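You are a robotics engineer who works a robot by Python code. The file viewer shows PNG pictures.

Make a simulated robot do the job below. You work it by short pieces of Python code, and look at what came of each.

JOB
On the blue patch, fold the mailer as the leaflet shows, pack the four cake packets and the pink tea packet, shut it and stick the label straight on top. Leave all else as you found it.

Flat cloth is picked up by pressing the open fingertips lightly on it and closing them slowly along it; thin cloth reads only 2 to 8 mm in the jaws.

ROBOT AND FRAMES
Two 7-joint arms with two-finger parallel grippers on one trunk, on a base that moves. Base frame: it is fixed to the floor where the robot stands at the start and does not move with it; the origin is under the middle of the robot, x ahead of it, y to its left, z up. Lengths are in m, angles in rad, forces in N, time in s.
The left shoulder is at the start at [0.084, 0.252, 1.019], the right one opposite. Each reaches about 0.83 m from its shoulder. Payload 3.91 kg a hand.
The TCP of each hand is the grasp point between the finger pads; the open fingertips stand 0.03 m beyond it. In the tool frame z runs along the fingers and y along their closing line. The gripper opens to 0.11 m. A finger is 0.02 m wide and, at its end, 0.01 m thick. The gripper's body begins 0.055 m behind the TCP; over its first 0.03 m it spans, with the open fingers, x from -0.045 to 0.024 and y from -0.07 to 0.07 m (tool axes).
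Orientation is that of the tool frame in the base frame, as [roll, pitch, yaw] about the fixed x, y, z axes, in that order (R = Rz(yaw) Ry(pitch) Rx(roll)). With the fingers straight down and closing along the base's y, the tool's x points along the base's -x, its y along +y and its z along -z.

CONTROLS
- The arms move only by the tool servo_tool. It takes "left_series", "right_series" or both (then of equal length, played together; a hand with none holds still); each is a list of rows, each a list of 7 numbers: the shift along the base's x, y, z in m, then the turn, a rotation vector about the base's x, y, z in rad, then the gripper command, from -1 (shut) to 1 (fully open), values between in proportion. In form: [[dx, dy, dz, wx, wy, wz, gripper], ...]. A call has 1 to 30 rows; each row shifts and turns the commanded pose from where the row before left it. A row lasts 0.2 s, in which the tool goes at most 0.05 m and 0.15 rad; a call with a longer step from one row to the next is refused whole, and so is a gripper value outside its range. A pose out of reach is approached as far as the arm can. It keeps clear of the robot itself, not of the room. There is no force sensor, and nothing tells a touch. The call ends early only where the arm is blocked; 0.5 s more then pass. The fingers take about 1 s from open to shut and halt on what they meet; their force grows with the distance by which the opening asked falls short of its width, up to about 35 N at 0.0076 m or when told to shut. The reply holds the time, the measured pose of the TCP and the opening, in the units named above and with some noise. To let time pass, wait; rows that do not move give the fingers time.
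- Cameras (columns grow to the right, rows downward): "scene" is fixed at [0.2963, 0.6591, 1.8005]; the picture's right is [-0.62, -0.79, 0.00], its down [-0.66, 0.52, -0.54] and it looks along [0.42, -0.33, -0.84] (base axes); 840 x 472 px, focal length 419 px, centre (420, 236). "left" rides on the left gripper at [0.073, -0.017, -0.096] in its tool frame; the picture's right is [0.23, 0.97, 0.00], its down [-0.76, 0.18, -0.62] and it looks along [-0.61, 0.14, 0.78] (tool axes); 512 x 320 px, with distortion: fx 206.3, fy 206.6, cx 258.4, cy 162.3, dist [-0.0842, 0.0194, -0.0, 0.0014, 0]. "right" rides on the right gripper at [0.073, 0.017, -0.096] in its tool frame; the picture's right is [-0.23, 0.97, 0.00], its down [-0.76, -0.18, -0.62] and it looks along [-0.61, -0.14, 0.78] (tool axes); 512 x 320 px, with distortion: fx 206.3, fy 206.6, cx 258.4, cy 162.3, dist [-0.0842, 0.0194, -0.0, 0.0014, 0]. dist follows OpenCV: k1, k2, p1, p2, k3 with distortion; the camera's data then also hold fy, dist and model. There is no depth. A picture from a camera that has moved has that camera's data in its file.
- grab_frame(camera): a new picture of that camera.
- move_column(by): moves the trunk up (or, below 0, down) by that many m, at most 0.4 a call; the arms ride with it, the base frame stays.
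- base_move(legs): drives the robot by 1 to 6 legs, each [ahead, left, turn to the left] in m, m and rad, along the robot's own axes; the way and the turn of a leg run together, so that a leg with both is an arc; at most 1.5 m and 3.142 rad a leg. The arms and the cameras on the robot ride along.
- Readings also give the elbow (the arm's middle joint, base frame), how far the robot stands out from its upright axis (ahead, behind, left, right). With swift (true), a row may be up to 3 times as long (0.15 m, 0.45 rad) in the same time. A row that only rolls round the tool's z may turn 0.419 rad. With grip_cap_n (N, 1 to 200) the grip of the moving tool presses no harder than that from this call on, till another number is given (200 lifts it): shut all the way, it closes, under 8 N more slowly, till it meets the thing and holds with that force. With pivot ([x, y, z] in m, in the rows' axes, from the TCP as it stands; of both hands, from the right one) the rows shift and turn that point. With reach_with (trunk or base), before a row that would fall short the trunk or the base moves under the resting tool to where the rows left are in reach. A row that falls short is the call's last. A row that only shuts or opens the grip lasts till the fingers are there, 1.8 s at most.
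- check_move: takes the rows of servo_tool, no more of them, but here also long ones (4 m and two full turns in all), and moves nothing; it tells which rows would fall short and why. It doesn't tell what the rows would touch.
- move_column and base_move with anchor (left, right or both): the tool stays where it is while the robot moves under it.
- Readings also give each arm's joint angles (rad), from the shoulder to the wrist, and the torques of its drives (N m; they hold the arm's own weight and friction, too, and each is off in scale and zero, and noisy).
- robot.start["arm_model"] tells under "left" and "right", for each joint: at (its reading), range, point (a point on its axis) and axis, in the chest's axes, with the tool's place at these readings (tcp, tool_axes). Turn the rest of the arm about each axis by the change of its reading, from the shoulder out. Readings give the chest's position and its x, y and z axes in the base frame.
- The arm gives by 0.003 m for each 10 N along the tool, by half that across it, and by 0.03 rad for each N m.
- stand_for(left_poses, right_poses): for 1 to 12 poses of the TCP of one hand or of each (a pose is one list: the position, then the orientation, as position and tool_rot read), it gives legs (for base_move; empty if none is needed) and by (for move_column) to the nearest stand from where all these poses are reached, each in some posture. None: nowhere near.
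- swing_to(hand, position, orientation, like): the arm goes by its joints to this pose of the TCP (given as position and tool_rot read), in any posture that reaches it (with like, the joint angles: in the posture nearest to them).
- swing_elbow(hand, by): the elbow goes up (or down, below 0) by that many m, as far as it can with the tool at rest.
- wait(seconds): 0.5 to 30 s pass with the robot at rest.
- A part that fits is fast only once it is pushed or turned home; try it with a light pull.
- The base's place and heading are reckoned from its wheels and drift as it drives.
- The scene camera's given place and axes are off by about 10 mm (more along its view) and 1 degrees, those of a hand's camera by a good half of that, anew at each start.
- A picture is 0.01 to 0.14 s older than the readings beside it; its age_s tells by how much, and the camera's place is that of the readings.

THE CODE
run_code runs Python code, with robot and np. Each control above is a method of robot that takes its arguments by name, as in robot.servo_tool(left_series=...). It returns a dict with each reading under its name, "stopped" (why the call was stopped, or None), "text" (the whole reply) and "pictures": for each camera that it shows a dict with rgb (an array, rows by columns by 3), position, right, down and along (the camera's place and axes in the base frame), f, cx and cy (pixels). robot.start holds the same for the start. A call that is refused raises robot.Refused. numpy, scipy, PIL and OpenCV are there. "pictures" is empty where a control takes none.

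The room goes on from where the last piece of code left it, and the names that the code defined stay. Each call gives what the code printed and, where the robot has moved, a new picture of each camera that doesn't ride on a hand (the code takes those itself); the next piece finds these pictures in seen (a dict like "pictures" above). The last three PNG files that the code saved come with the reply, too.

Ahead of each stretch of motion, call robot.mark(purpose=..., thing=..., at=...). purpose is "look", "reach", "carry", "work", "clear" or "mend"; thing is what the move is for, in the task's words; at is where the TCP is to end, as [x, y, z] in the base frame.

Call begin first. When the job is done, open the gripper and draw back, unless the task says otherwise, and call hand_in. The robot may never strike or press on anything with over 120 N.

Request:
begin()

```text
The code runs in /workdir/runs/start0.
clock: 0.0
left_position: [0.3561, 0.0855, 1.1466]
left_tool_rot: [-3.139, -0.001, -3.141]
left_finger_gap: 0.11
left_joint angles: [2.704, 0.401, -1.147, 1.782, -0.897, 2.011, -1.496]
left_joint torques: [8.87, 0.0, 7.18, -4.05, 0.11, -0.07, -0.03]
left_elbow: [0.3486, 0.3571, 1.1902]
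right_position: [0.3915, -0.1823, 1.1652]
right_tool_rot: [3.141, -0.001, 3.141]
right_finger_gap: 0.1101
right_joint angles: [2.899, 0.663, -1.424, 1.728, -0.855, 2.011, -1.866]
right_joint torques: [12.82, -4.58, 4.62, -5.01, -0.03, -0.18, -0.18]
right_elbow: [0.2919, -0.4334, 1.2074]
trunk travel left (down, up): [-0.279, 0.236]
robot x, y, heading: [0.0009, 0.0005, 0.003]
stands out: [0.438, 0.318, 0.427, 0.504]
chest position: [0.0677, 0.0012, 1.0302]
chest axes: [[0.8219, 0.0, -0.5696], [0.0, 1.0, 0.0], [0.5696, 0.0, 0.8219]]
at 0 s; pictures: scene
```

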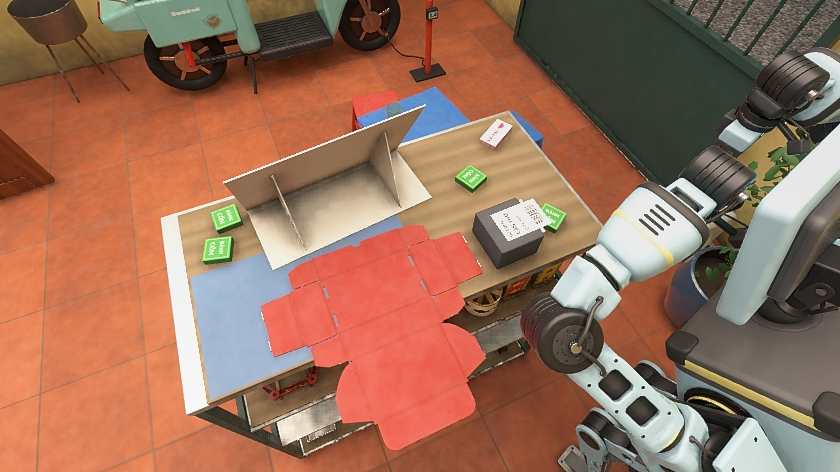

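```python
from PIL import Image
import cv2, json
print(robot.start.keys())
print(robot.start['text'] if 'text' in robot.start else '')
def save(p,name,scale=1):
    im=Image.fromarray(p['rgb'])
    if scale!=1: im=im.resize((int(im.width*scale),int(im.height*scale)),Image.LANCZOS)
    im.save(name)
P={}
for c in ['scene','left','right']:
    r=robot.grab_frame(camera=c)
    P[c]=r['pictures'][c]
    print({k:v for k,v in P[c].items() if k!='rgb'})
save(P['scene'],'scene.png',2);save(P['left'],'left.png',2.5);save(P['right'],'right.png',2.5)
print(robot.start['arm_model'])
```

```text
dict_keys(['stopped', 'text', 'clock', 'left_position', 'left_tool_rot', 'left_finger_gap', 'left_joint angles', 'left_joint torques', 'left_elbow', 'right_position', 'right_tool_rot', 'right_finger_gap', 'right_joint angles', 'right_joint torques', 'right_elbow', 'trunk travel left (down, up)', 'robot x, y, heading', 'stands out', 'chest position', 'chest axes', 'pictures', 'arm_model'])
clock: 0.0
left_position: [0.3561, 0.0855, 1.1466]
left_tool_rot: [-3.139, -0.001, -3.141]
left_finger_gap: 0.11
left_joint angles: [2.704, 0.401, -1.147, 1.782, -0.897, 2.011, -1.496]
left_joint torques: [8.87, 0.0, 7.18, -4.05, 0.11, -0.07, -0.03]
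left_elbow: [0.3486, 0.3571, 1.1902]
right_position: [0.3915, -0.1823, 1.1652]
right_tool_rot: [3.141, -0.001, 3.141]
right_finger_gap: 0.1101
right_joint angles: [2.899, 0.663, -1.424, 1.728, -0.855, 2.011, -1.866]
right_joint torques: [12.82, -4.58, 4.62, -5.01, -0.03, -0.18, -0.18]
right_elbow: [0.2919, -0.4334, 1.2074]
trunk travel left (down, up): [-0.279, 0.236]
robot x, y, heading: [0.0009, 0.0005, 0.003]
stands out: [0.438, 0.318, 0.427, 0.504]
chest position: [0.0677, 0.0012, 1.0302]
chest axes: [[0.8219, 0.0, -0.5696], [0.0, 1.0, 0.0], [0.5696, 0.0, 0.8219]]
{'position': array([0.2963, 0.6591, 1.8005]), 'right': array([-0.618 , -0.7862,  0.    ]), 'down': array([-0.664 ,  0.5219, -0.5354]), 'along': array([ 0.4209, -0.3309, -0.8446]), 'f': 418.7, 'cx': 420.0, 'cy': 236.0, 'age_s': 0.055}
{'position': array([0.2828, 0.0693, 1.2428]), 'right': array([-2.302e-01,  9.731e-01, -4.000e-04]), 'down': array([0.7615, 0.1804, 0.6226]), 'along': array([ 0.6059,  0.143 , -0.7826]), 'f': 206.3, 'cx': 258.4, 'cy': 162.3, 'fy': 206.6, 'dist': array([-0.0842,  0.0194, -0.    ,  0.0014,  0.    ]), 'model': 'radial', 'age_s': 0.047}
{'position': array([ 0.3188, -0.1642,  1.261 ]), 'right': array([2.283e-01, 9.736e-01, 4.000e-04]), 'down': array([ 0.7607, -0.1787,  0.624 ]), 'along': array([ 0.6076, -0.1421, -0.7815]), 'f': 206.3, 'cx': 258.4, 'cy': 162.3, 'fy': 206.6, 'dist': array([-0.0842,  0.0194, -0.    ,  0.0014,  0.    ]), 'model': 'radial', 'age_s': 0.024}
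{'left': {'at': [2.70282, 0.40212, -1.14668, 1.78163, -0.89692, 2.00992, -1.49522], 'range': [[-1.15192, 2.96706], [-0.40143, 2.56563], [-2.56563, 2.56563], [0.03491, 2.51327], [-2.86234, 2.86234], [-2.00713, 2.00713], [-3.00197, 3.00197]], 'point': [[0.02, 0.182, 0.0], [0.02, 0.252, 0.0], [0.059, 0.2911, 0.0832], [0.1435, 0.3571, 0.2922], [0.1242, 0.2747, 0.3505], [0.062, 0.0862, 0.4157], [0.0933, 0.0861, 0.3705]], 'axis': [[0.0, -1.0, 0.0], [-0.9053, 0.0, 0.4248], [-0.3909, -0.3914, -0.8331], [0.8935, -0.3787, -0.2413], [0.2979, 0.902, -0.3124], [0.8201, -0.0743, 0.5674], [-0.5689, 0.0013, 0.8224]], 'slides': [False, False, False, False, False, False, False], 'tcp': [0.1701, 0.086, 0.2595], 'tool_axes': [[-0.8224, -0.0011, -0.5689], [-0.0002, 1.0, -0.0017], [0.5689, -0.0013, -0.8224]]}, 'right': {'at': [2.89882, 0.66305, -1.42332, 1.72735, -0.85451, 2.00992, -1.86611], 'range': [[-1.15192, 2.96706], [-0.40143, 2.56563], [-2.56563, 2.56563], [0.03491, 2.51327], [-2.86234, 2.86234], [-2.00713, 2.00713], [-3.00197, 3.00197]], 'point': [[0.02, -0.182, 0.0], [0.02, -0.252, 0.0], [0.0389, -0.3135, 0.0764], [0.0832, -0.4335, 0.2734], [0.0863, -0.3629, 0.3481], [0.0809, -0.182, 0.4524], [0.1122, -0.182, 0.4072]], 'axis': [[0.0, -1.0, 0.0], [0.9707, 0.0, -0.2405], [0.1895, -0.6155, 0.765], [-0.9819, -0.1158, 0.1501], [-0.0258, 0.866, 0.4994], [-0.7863, 0.2909, -0.545], [0.5696, 0.0, -0.8219]], 'slides': [False, False, False, False, False, False, False], 'tcp': [0.1891, -0.182, 0.2962], 'tool_axes': [[-0.8219, 0.0, -0.5696], [0.0, 1.0, 0.0], [0.5696, 0.0, -0.8219]]}}
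at 0 s; pictures: scene.png, left.png, right.png
```

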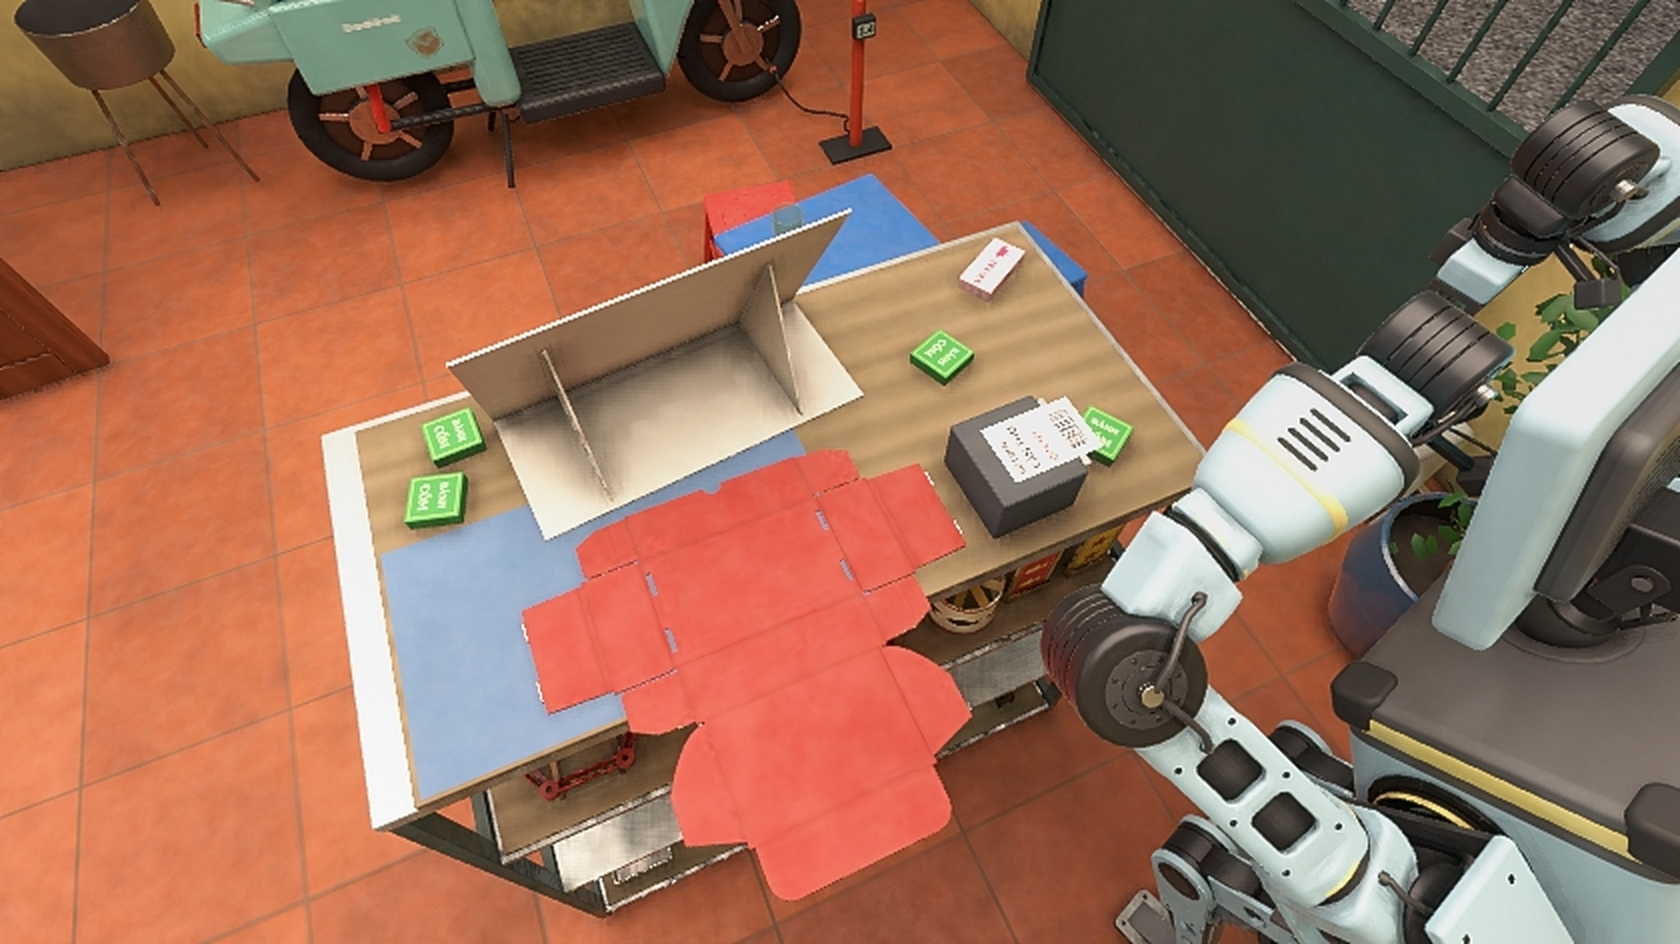

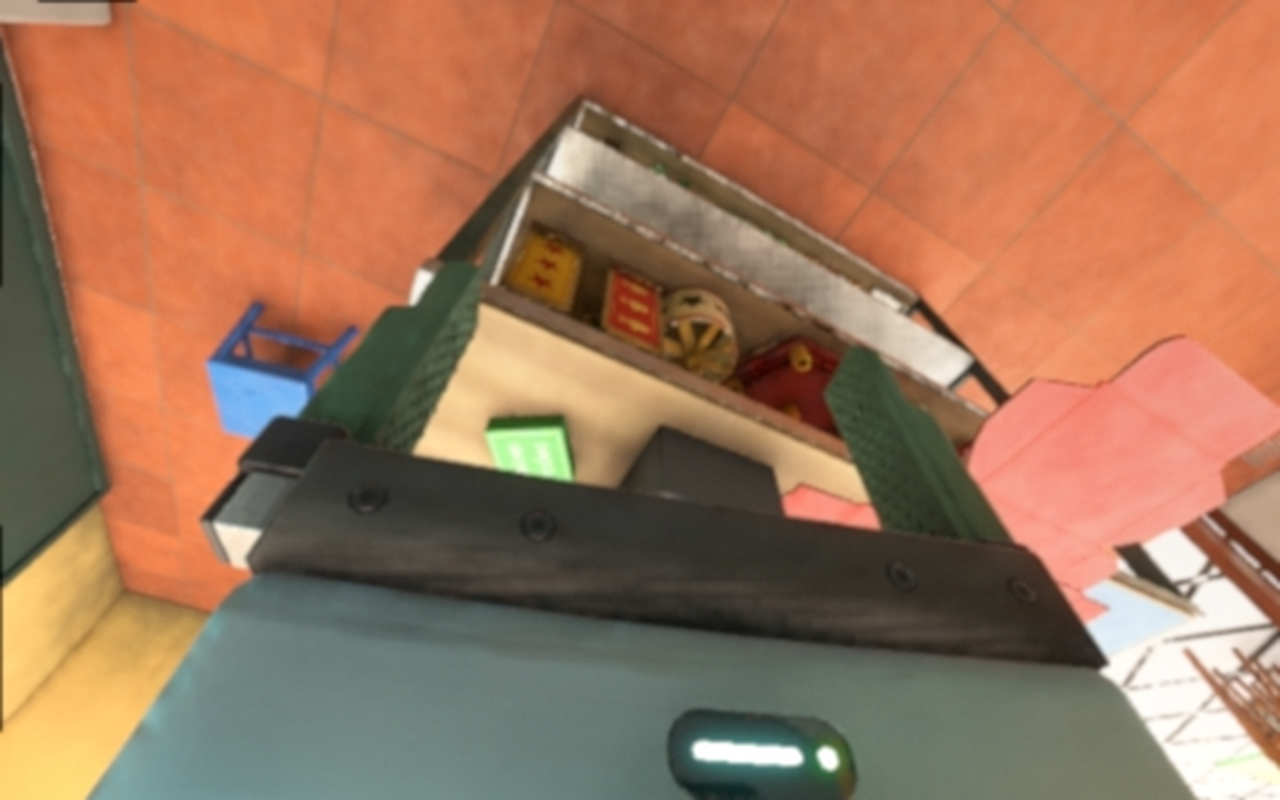

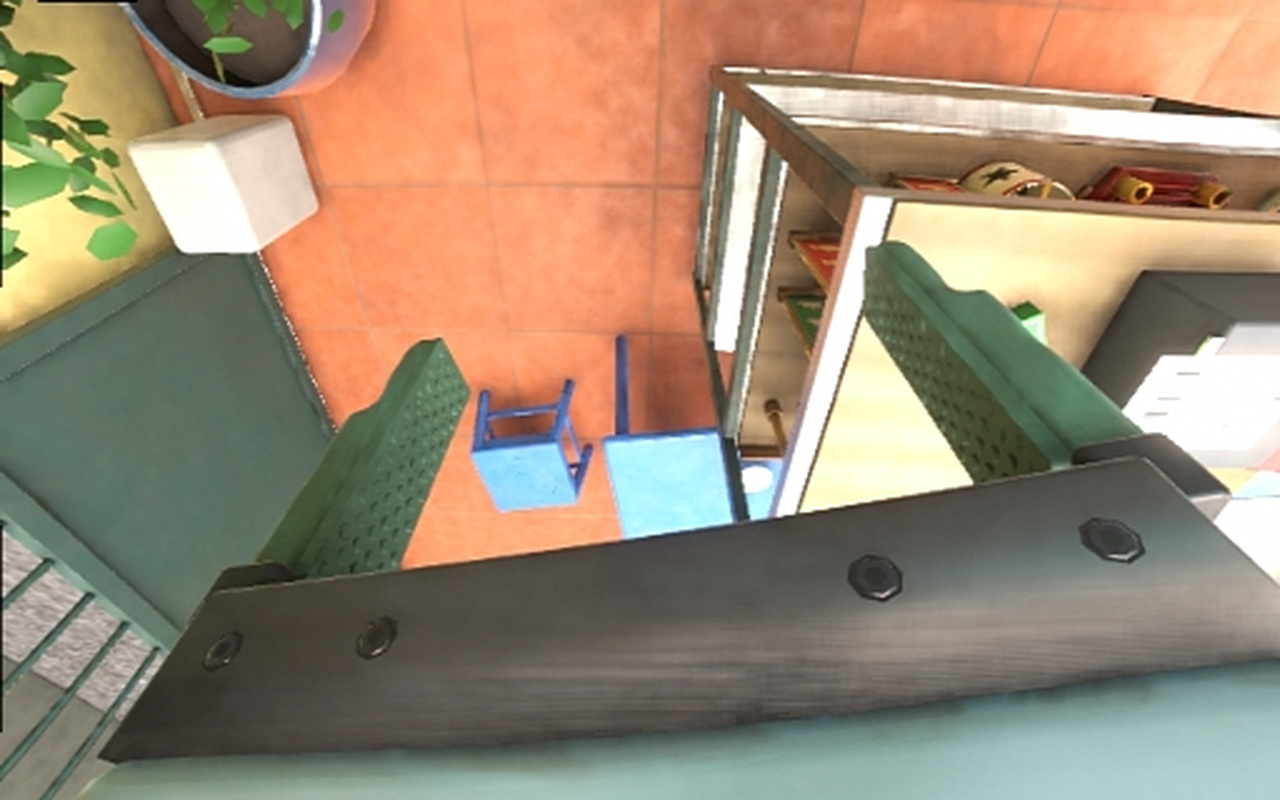

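```python
from scipy.spatial.transform import Rotation as Rot
def ray(p,u,v):
    if 'dist' in p:
        K=np.array([[p['f'],0,p['cx']],[0,p['fy'],p['cy']],[0,0,1]])
        xy=cv2.undistortPointsIter(np.array([[[u,v]]],float),K,np.array(p['dist'],float),None,None,(cv2.TERM_CRITERIA_COUNT|cv2.TERM_CRITERIA_EPS,100,1e-9))[0,0]
    else:
        xy=np.array([(u-p['cx'])/p['f'],(v-p['cy'])/p['f']])
    d=np.array(p['right'])*xy[0]+np.array(p['down'])*xy[1]+np.array(p['along'])
    return np.array(p['position'],float),d/np.linalg.norm(d)
def onz(p,u,v,z):
    o,d=ray(p,u,v); return o+d*(z-o[2])/d[2]
def proj(p,X):
    X=np.atleast_2d(X)-np.array(p['position'])
    x=X@np.array(p['right']);y=X@np.array(p['down']);z=X@np.array(p['along'])
    x=x/z;y=y/z
    if 'dist' in p:
        k1,k2,p1,p2,k3=p['dist'];r2=x*x+y*y;s=1+k1*r2+k2*r2*r2+k3*r2**3
        x,y=x*s+2*p1*x*y+p2*(r2+2*x*x),y*s+p1*(r2+2*y*y)+2*p2*x*y
        return np.c_[x*p['f']+p['cx'],y*p['fy']+p['cy']]
    return np.c_[x*p['f']+p['cx'],y*p['f']+p['cy']]
def tri(obs):
    A=np.zeros((3,3));b=np.zeros(3);R=[]
    for p,u,v in obs:
        o,d=ray(p,u,v);M=np.eye(3)-np.outer(d,d);A+=M;b+=M@o;R.append((o,M))
    X=np.linalg.solve(A,b)
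    return X,[float(np.linalg.norm(M@(X-o))) for o,M in R]
np.set_printoptions(precision=4,suppress=True,linewidth=150)
def crop(p,box,name,scale=4,grid=0):
    im=Image.fromarray(p['rgb']).crop(box); im=im.resize((int(im.width*scale),int(im.height*scale)),Image.BICUBIC)
    if grid:
        from PIL import ImageDraw
        d=ImageDraw.Draw(im)
        for u in range((box[0]//grid+1)*grid,box[2],grid):
            x=(u+0.5-box[0])*scale; d.line([(x,0),(x,8)],fill='yellow'); d.text((x+2,8),str(u),fill='yellow')
        for v in range((box[1]//grid+1)*grid,box[3],grid):
            y=(v+0.5-box[1])*scale; d.line([(0,y),(8,y)],fill='yellow'); d.text((10,y-5),str(v),fill='yellow')
    im.save(name)
S=P['scene'];L=P['left'];R=P['right']
# table corner near the robot: scene ~ (603,226)?, left (480/2.5,303/2.5), right(893/2.5,198/2.5)
print(tri([(L,481/2.5,304/2.5),(R,894/2.5,199/2.5)]))
# printer bottom corner / top corners
print(tri([(L,660/2.5,428/2.5),(R,1143/2.5,270/2.5)]))
print(tri([(L,1183/2.5,338/2.5),(S,952/2,815/2)]))
for z in [0.75,0.8,0.85]:
    print(z,[onz(S,u/2,v/2,z)[:2] for u,v in [(323,436),(374,828),(1019,223),(1204,454)]])
crop(S,(200,80,480,300),'a.png',5,20)
crop(S,(240,200,520,460),'b.png',5,20)
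```

```text
(array([ 0.4742, -0.0129,  0.8933]), [0.011097800052431533, 0.011097800052431318])
(array([0.5282, 0.1381, 0.9461]), [0.0022148534464549842, 0.0022148534464549955])
(array([0.3568, 0.4797, 0.947 ]), [0.007422934980584865, 0.007422934980584839])
0.75 [array([1.3588, 0.8279]), array([0.7691, 0.9809]), array([ 1.0415, -0.3435]), array([ 0.5063, -0.2032])]
0.8 [array([1.3083, 0.8199]), array([0.7466, 0.9656]), array([ 1.0061, -0.2958]), array([ 0.4963, -0.1622])]
0.85 [array([1.2577, 0.8119]), array([0.7241, 0.9503]), array([ 0.9706, -0.2481]), array([ 0.4863, -0.1211])]
at 0 s; pictures: a.png, b.png
```

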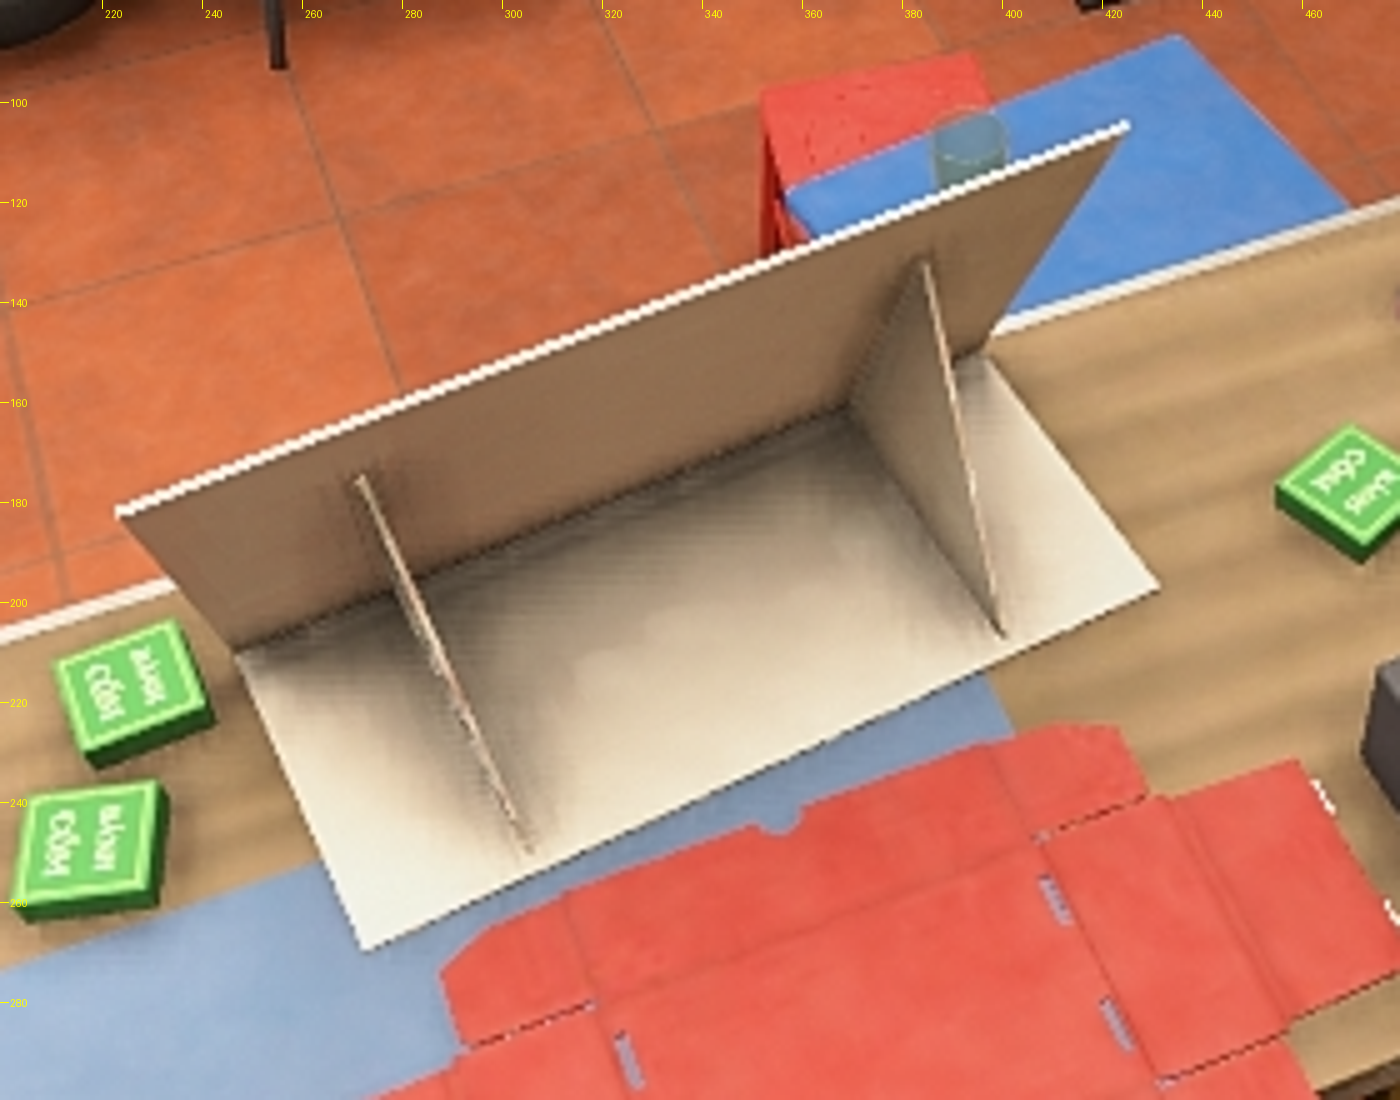

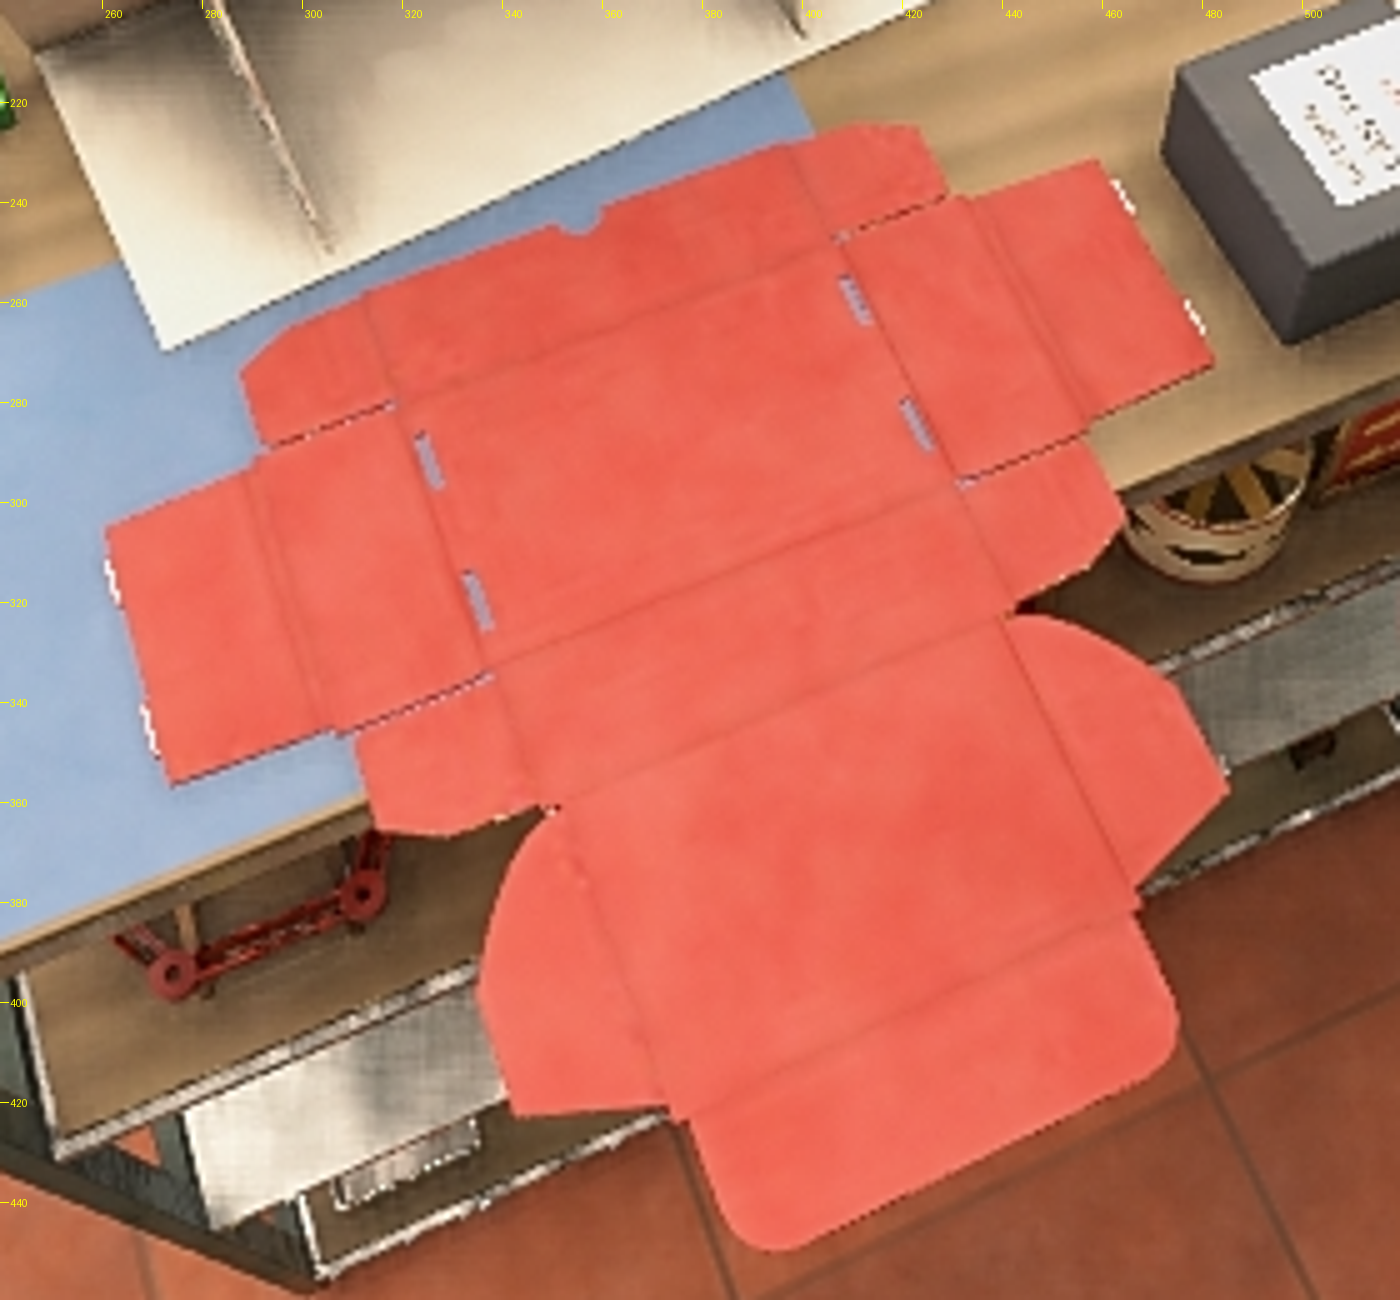

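```python
crop(L,(370,110,512,260),'a.png',8,10)
crop(L,(170,100,350,220),'b.png',7,10)
crop(S,(440,100,620,290),'c.png',7,10)
```

```text
at 0 s; pictures: a.png, b.png, c.png
```

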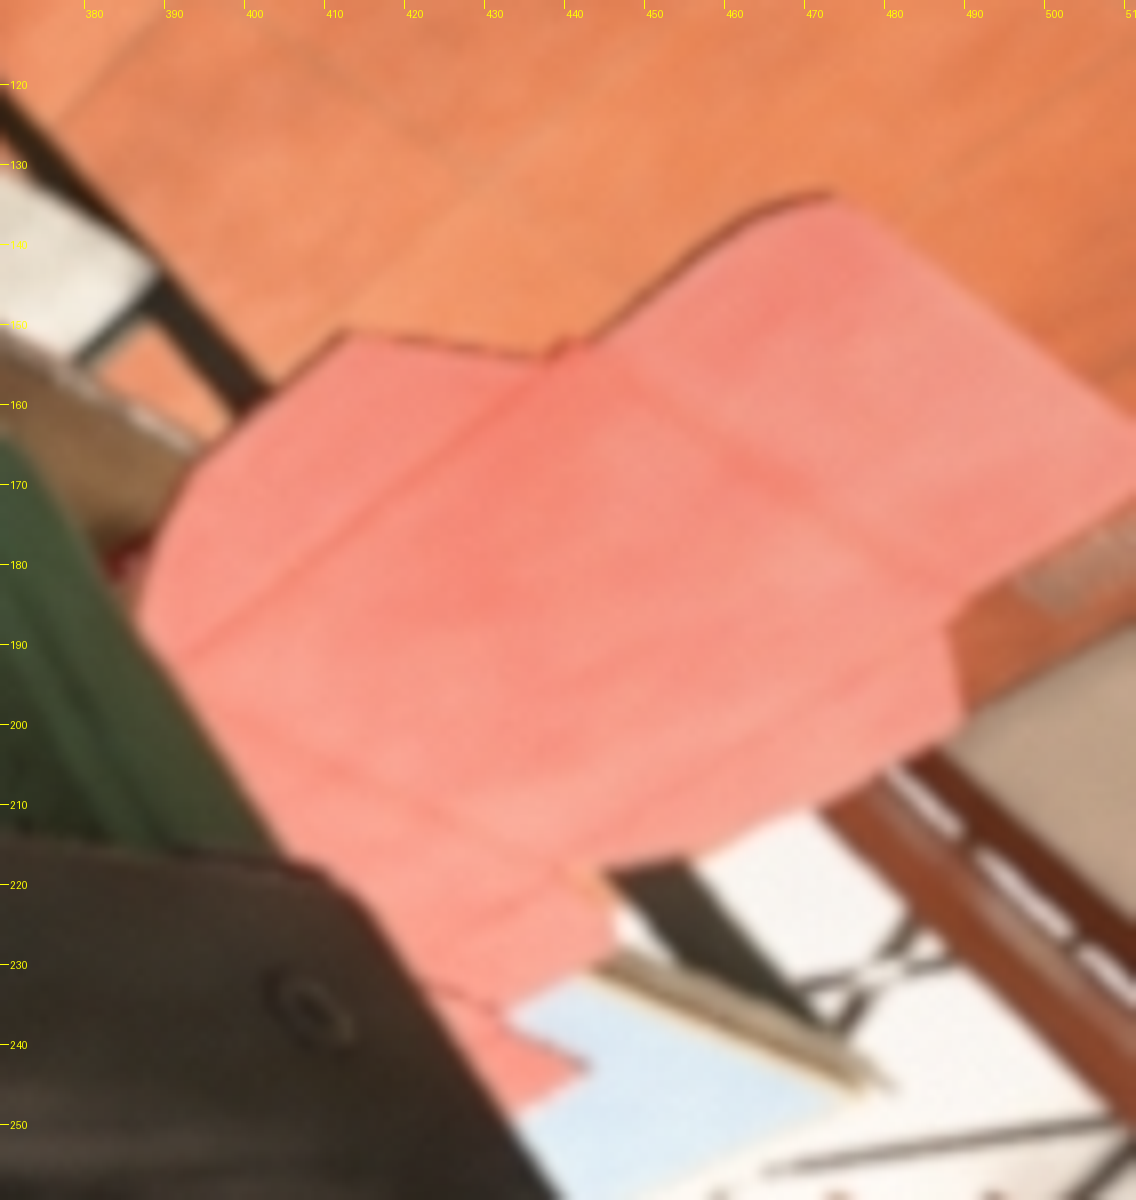

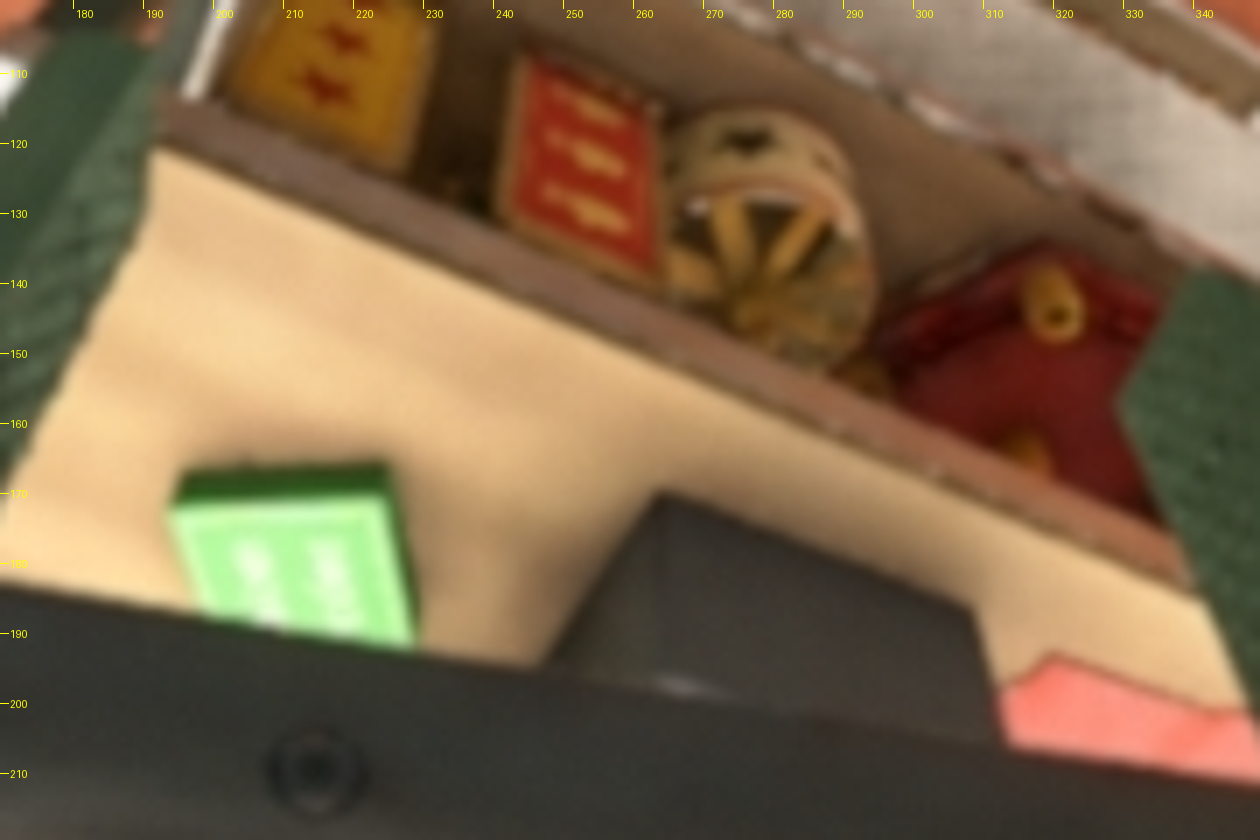

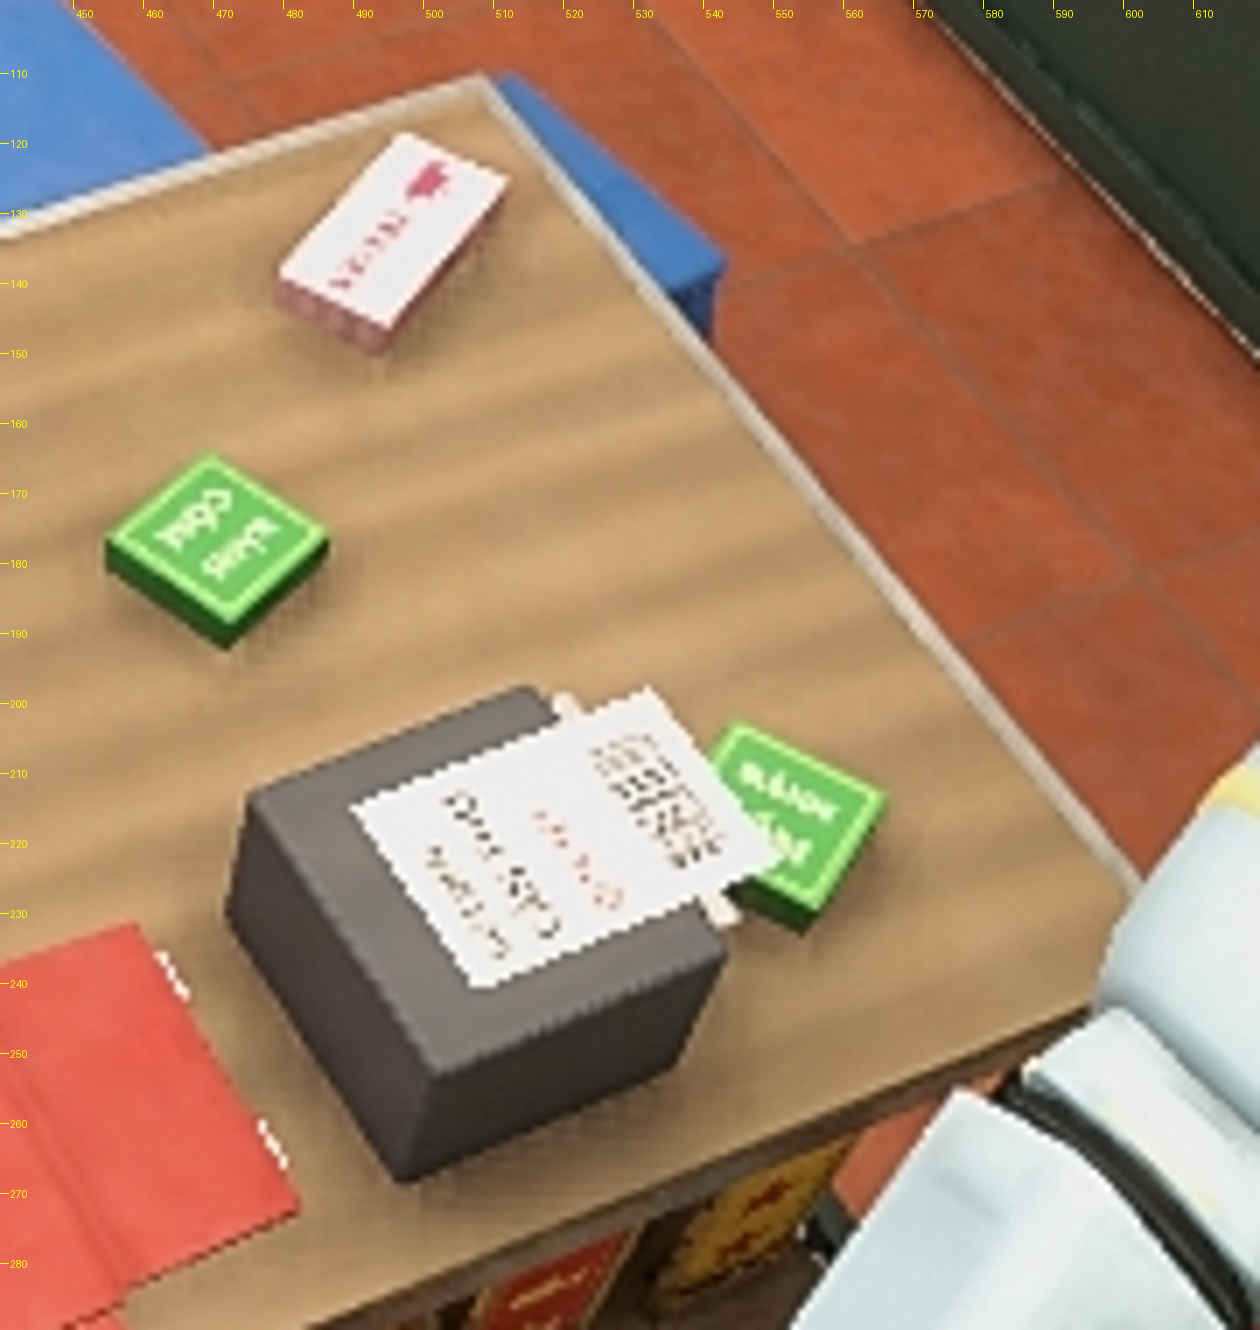

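```python
M=[((412.3,150.5),(484.7,357)),((438,153.5),(466,377)),((490,199),(342,422)),((488,188),(372,420)),((443.2,242.7),(273.3,356)),((433,236.5),(310,346)),((319.7,193),(482,272)),((263.5,170),(535.5,252)),((308.5,186.3),(497,268.5))]
for a,b in M: print(tri([(L,*a),(S,*b)]))
def topview(p,z,x0,x1,y0,y1,res,name=None,grid=0.05):
    # image: up=+x, left=+y
    H=int(round((x1-x0)/res));W=int(round((y1-y0)/res))
    xs=x1-(np.arange(H)+.5)*res;ys=y1-(np.arange(W)+.5)*res
    X,Y=np.meshgrid(xs,ys,indexing='ij')
    pts=np.c_[X.ravel(),Y.ravel(),np.full(X.size,z)]
    uv=proj(p,pts).astype(np.float32)
    dz=(pts-p['position'])@p['along']; uv[dz<0.01]=-10
    im=cv2.remap(p['rgb'],uv[:,0].reshape(H,W),uv[:,1].reshape(H,W),cv2.INTER_CUBIC)
    im=Image.fromarray(im)
    from PIL import ImageDraw
    d=ImageDraw.Draw(im)
    if grid:
        for x in np.arange(np.ceil(x0/grid)*grid,x1,grid):
            r=(x1-x)/res; d.line([(0,r),(10,r)],fill='yellow'); d.text((12,r-5),'%.2f'%x,fill='yellow')
            for y in np.arange(np.ceil(y0/grid)*grid,y1,grid):
                c=(y1-y)/res; d.line([(c-2,r),(c+2,r)],fill='cyan');d.line([(c,r-2),(c,r+2)],fill='cyan')
        for y in np.arange(np.ceil(y0/grid)*grid,y1,grid):
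            c=(y1-y)/res; d.line([(c,0),(c,10)],fill='yellow'); d.text((c+2,10),'%.2f'%y,fill='yellow')
    if name: im.save(name)
    return im
topview(S,0.89,0.25,1.3,-0.3,1.05,0.001,'a.png')
```

```text
(array([0.4173, 0.3977, 0.94  ]), [0.006121646383868717, 0.00612164638386857])
(array([0.4111, 0.4547, 0.9393]), [0.006132933010009996, 0.006132933010009943])
(array([0.4941, 0.6956, 0.9376]), [0.005695406941299305, 0.00569540694129933])
(array([0.4622, 0.6486, 0.9403]), [0.006699494815357257, 0.006699494815357366])
(array([0.6875, 0.7391, 0.937 ]), [0.004292296660778569, 0.004292296660778503])
(array([0.6577, 0.6684, 0.9415]), [0.004951360211390238, 0.004951360211390281])
(array([0.5612, 0.2699, 0.9438]), [0.003277132244261739, 0.003277132244261635])
(array([0.5206, 0.1376, 0.9505]), [0.0036919461153348218, 0.003691946115334984])
(array([0.5457, 0.2376, 0.9463]), [0.003240105935494105, 0.0032401059354940386])
at 0 s; pictures: a.png
```

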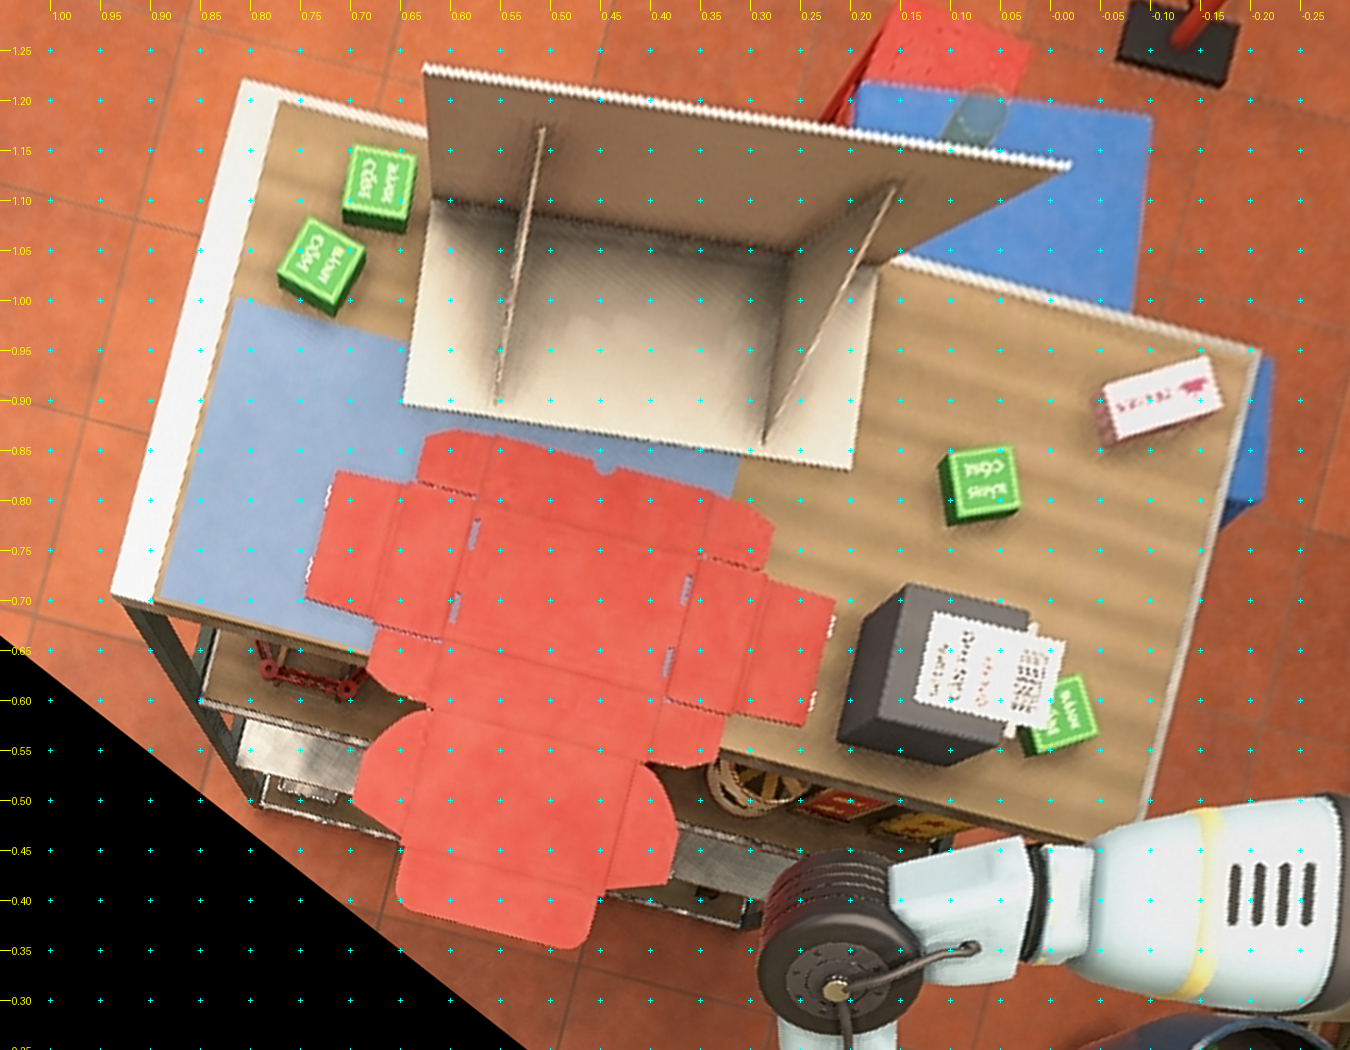

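```python
import time
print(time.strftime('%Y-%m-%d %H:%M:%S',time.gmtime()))
def grab(c,n=1):
    ps=[robot.grab_frame(camera=c)['pictures'][c] for i in range(n)]
    p=dict(ps[-1]); p['rgb']=np.mean([q['rgb'].astype(float) for q in ps],0).round().astype(np.uint8)
    return p
S0=grab('scene',6)
topview(S0,0.942,0.33,0.9,0.2,0.78,0.0004,'a.png')
topview(S0,0.942,0.3,1.25,-0.25,1.0,0.001,'b.png')
topview(S0,0.0,-0.6,2.8,-1.2,2.4,0.003,'c.png',grid=0.25)
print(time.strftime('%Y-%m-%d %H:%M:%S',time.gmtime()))
```

```text
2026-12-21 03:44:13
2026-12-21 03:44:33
at 0 s; pictures: a.png, b.png, c.png
```

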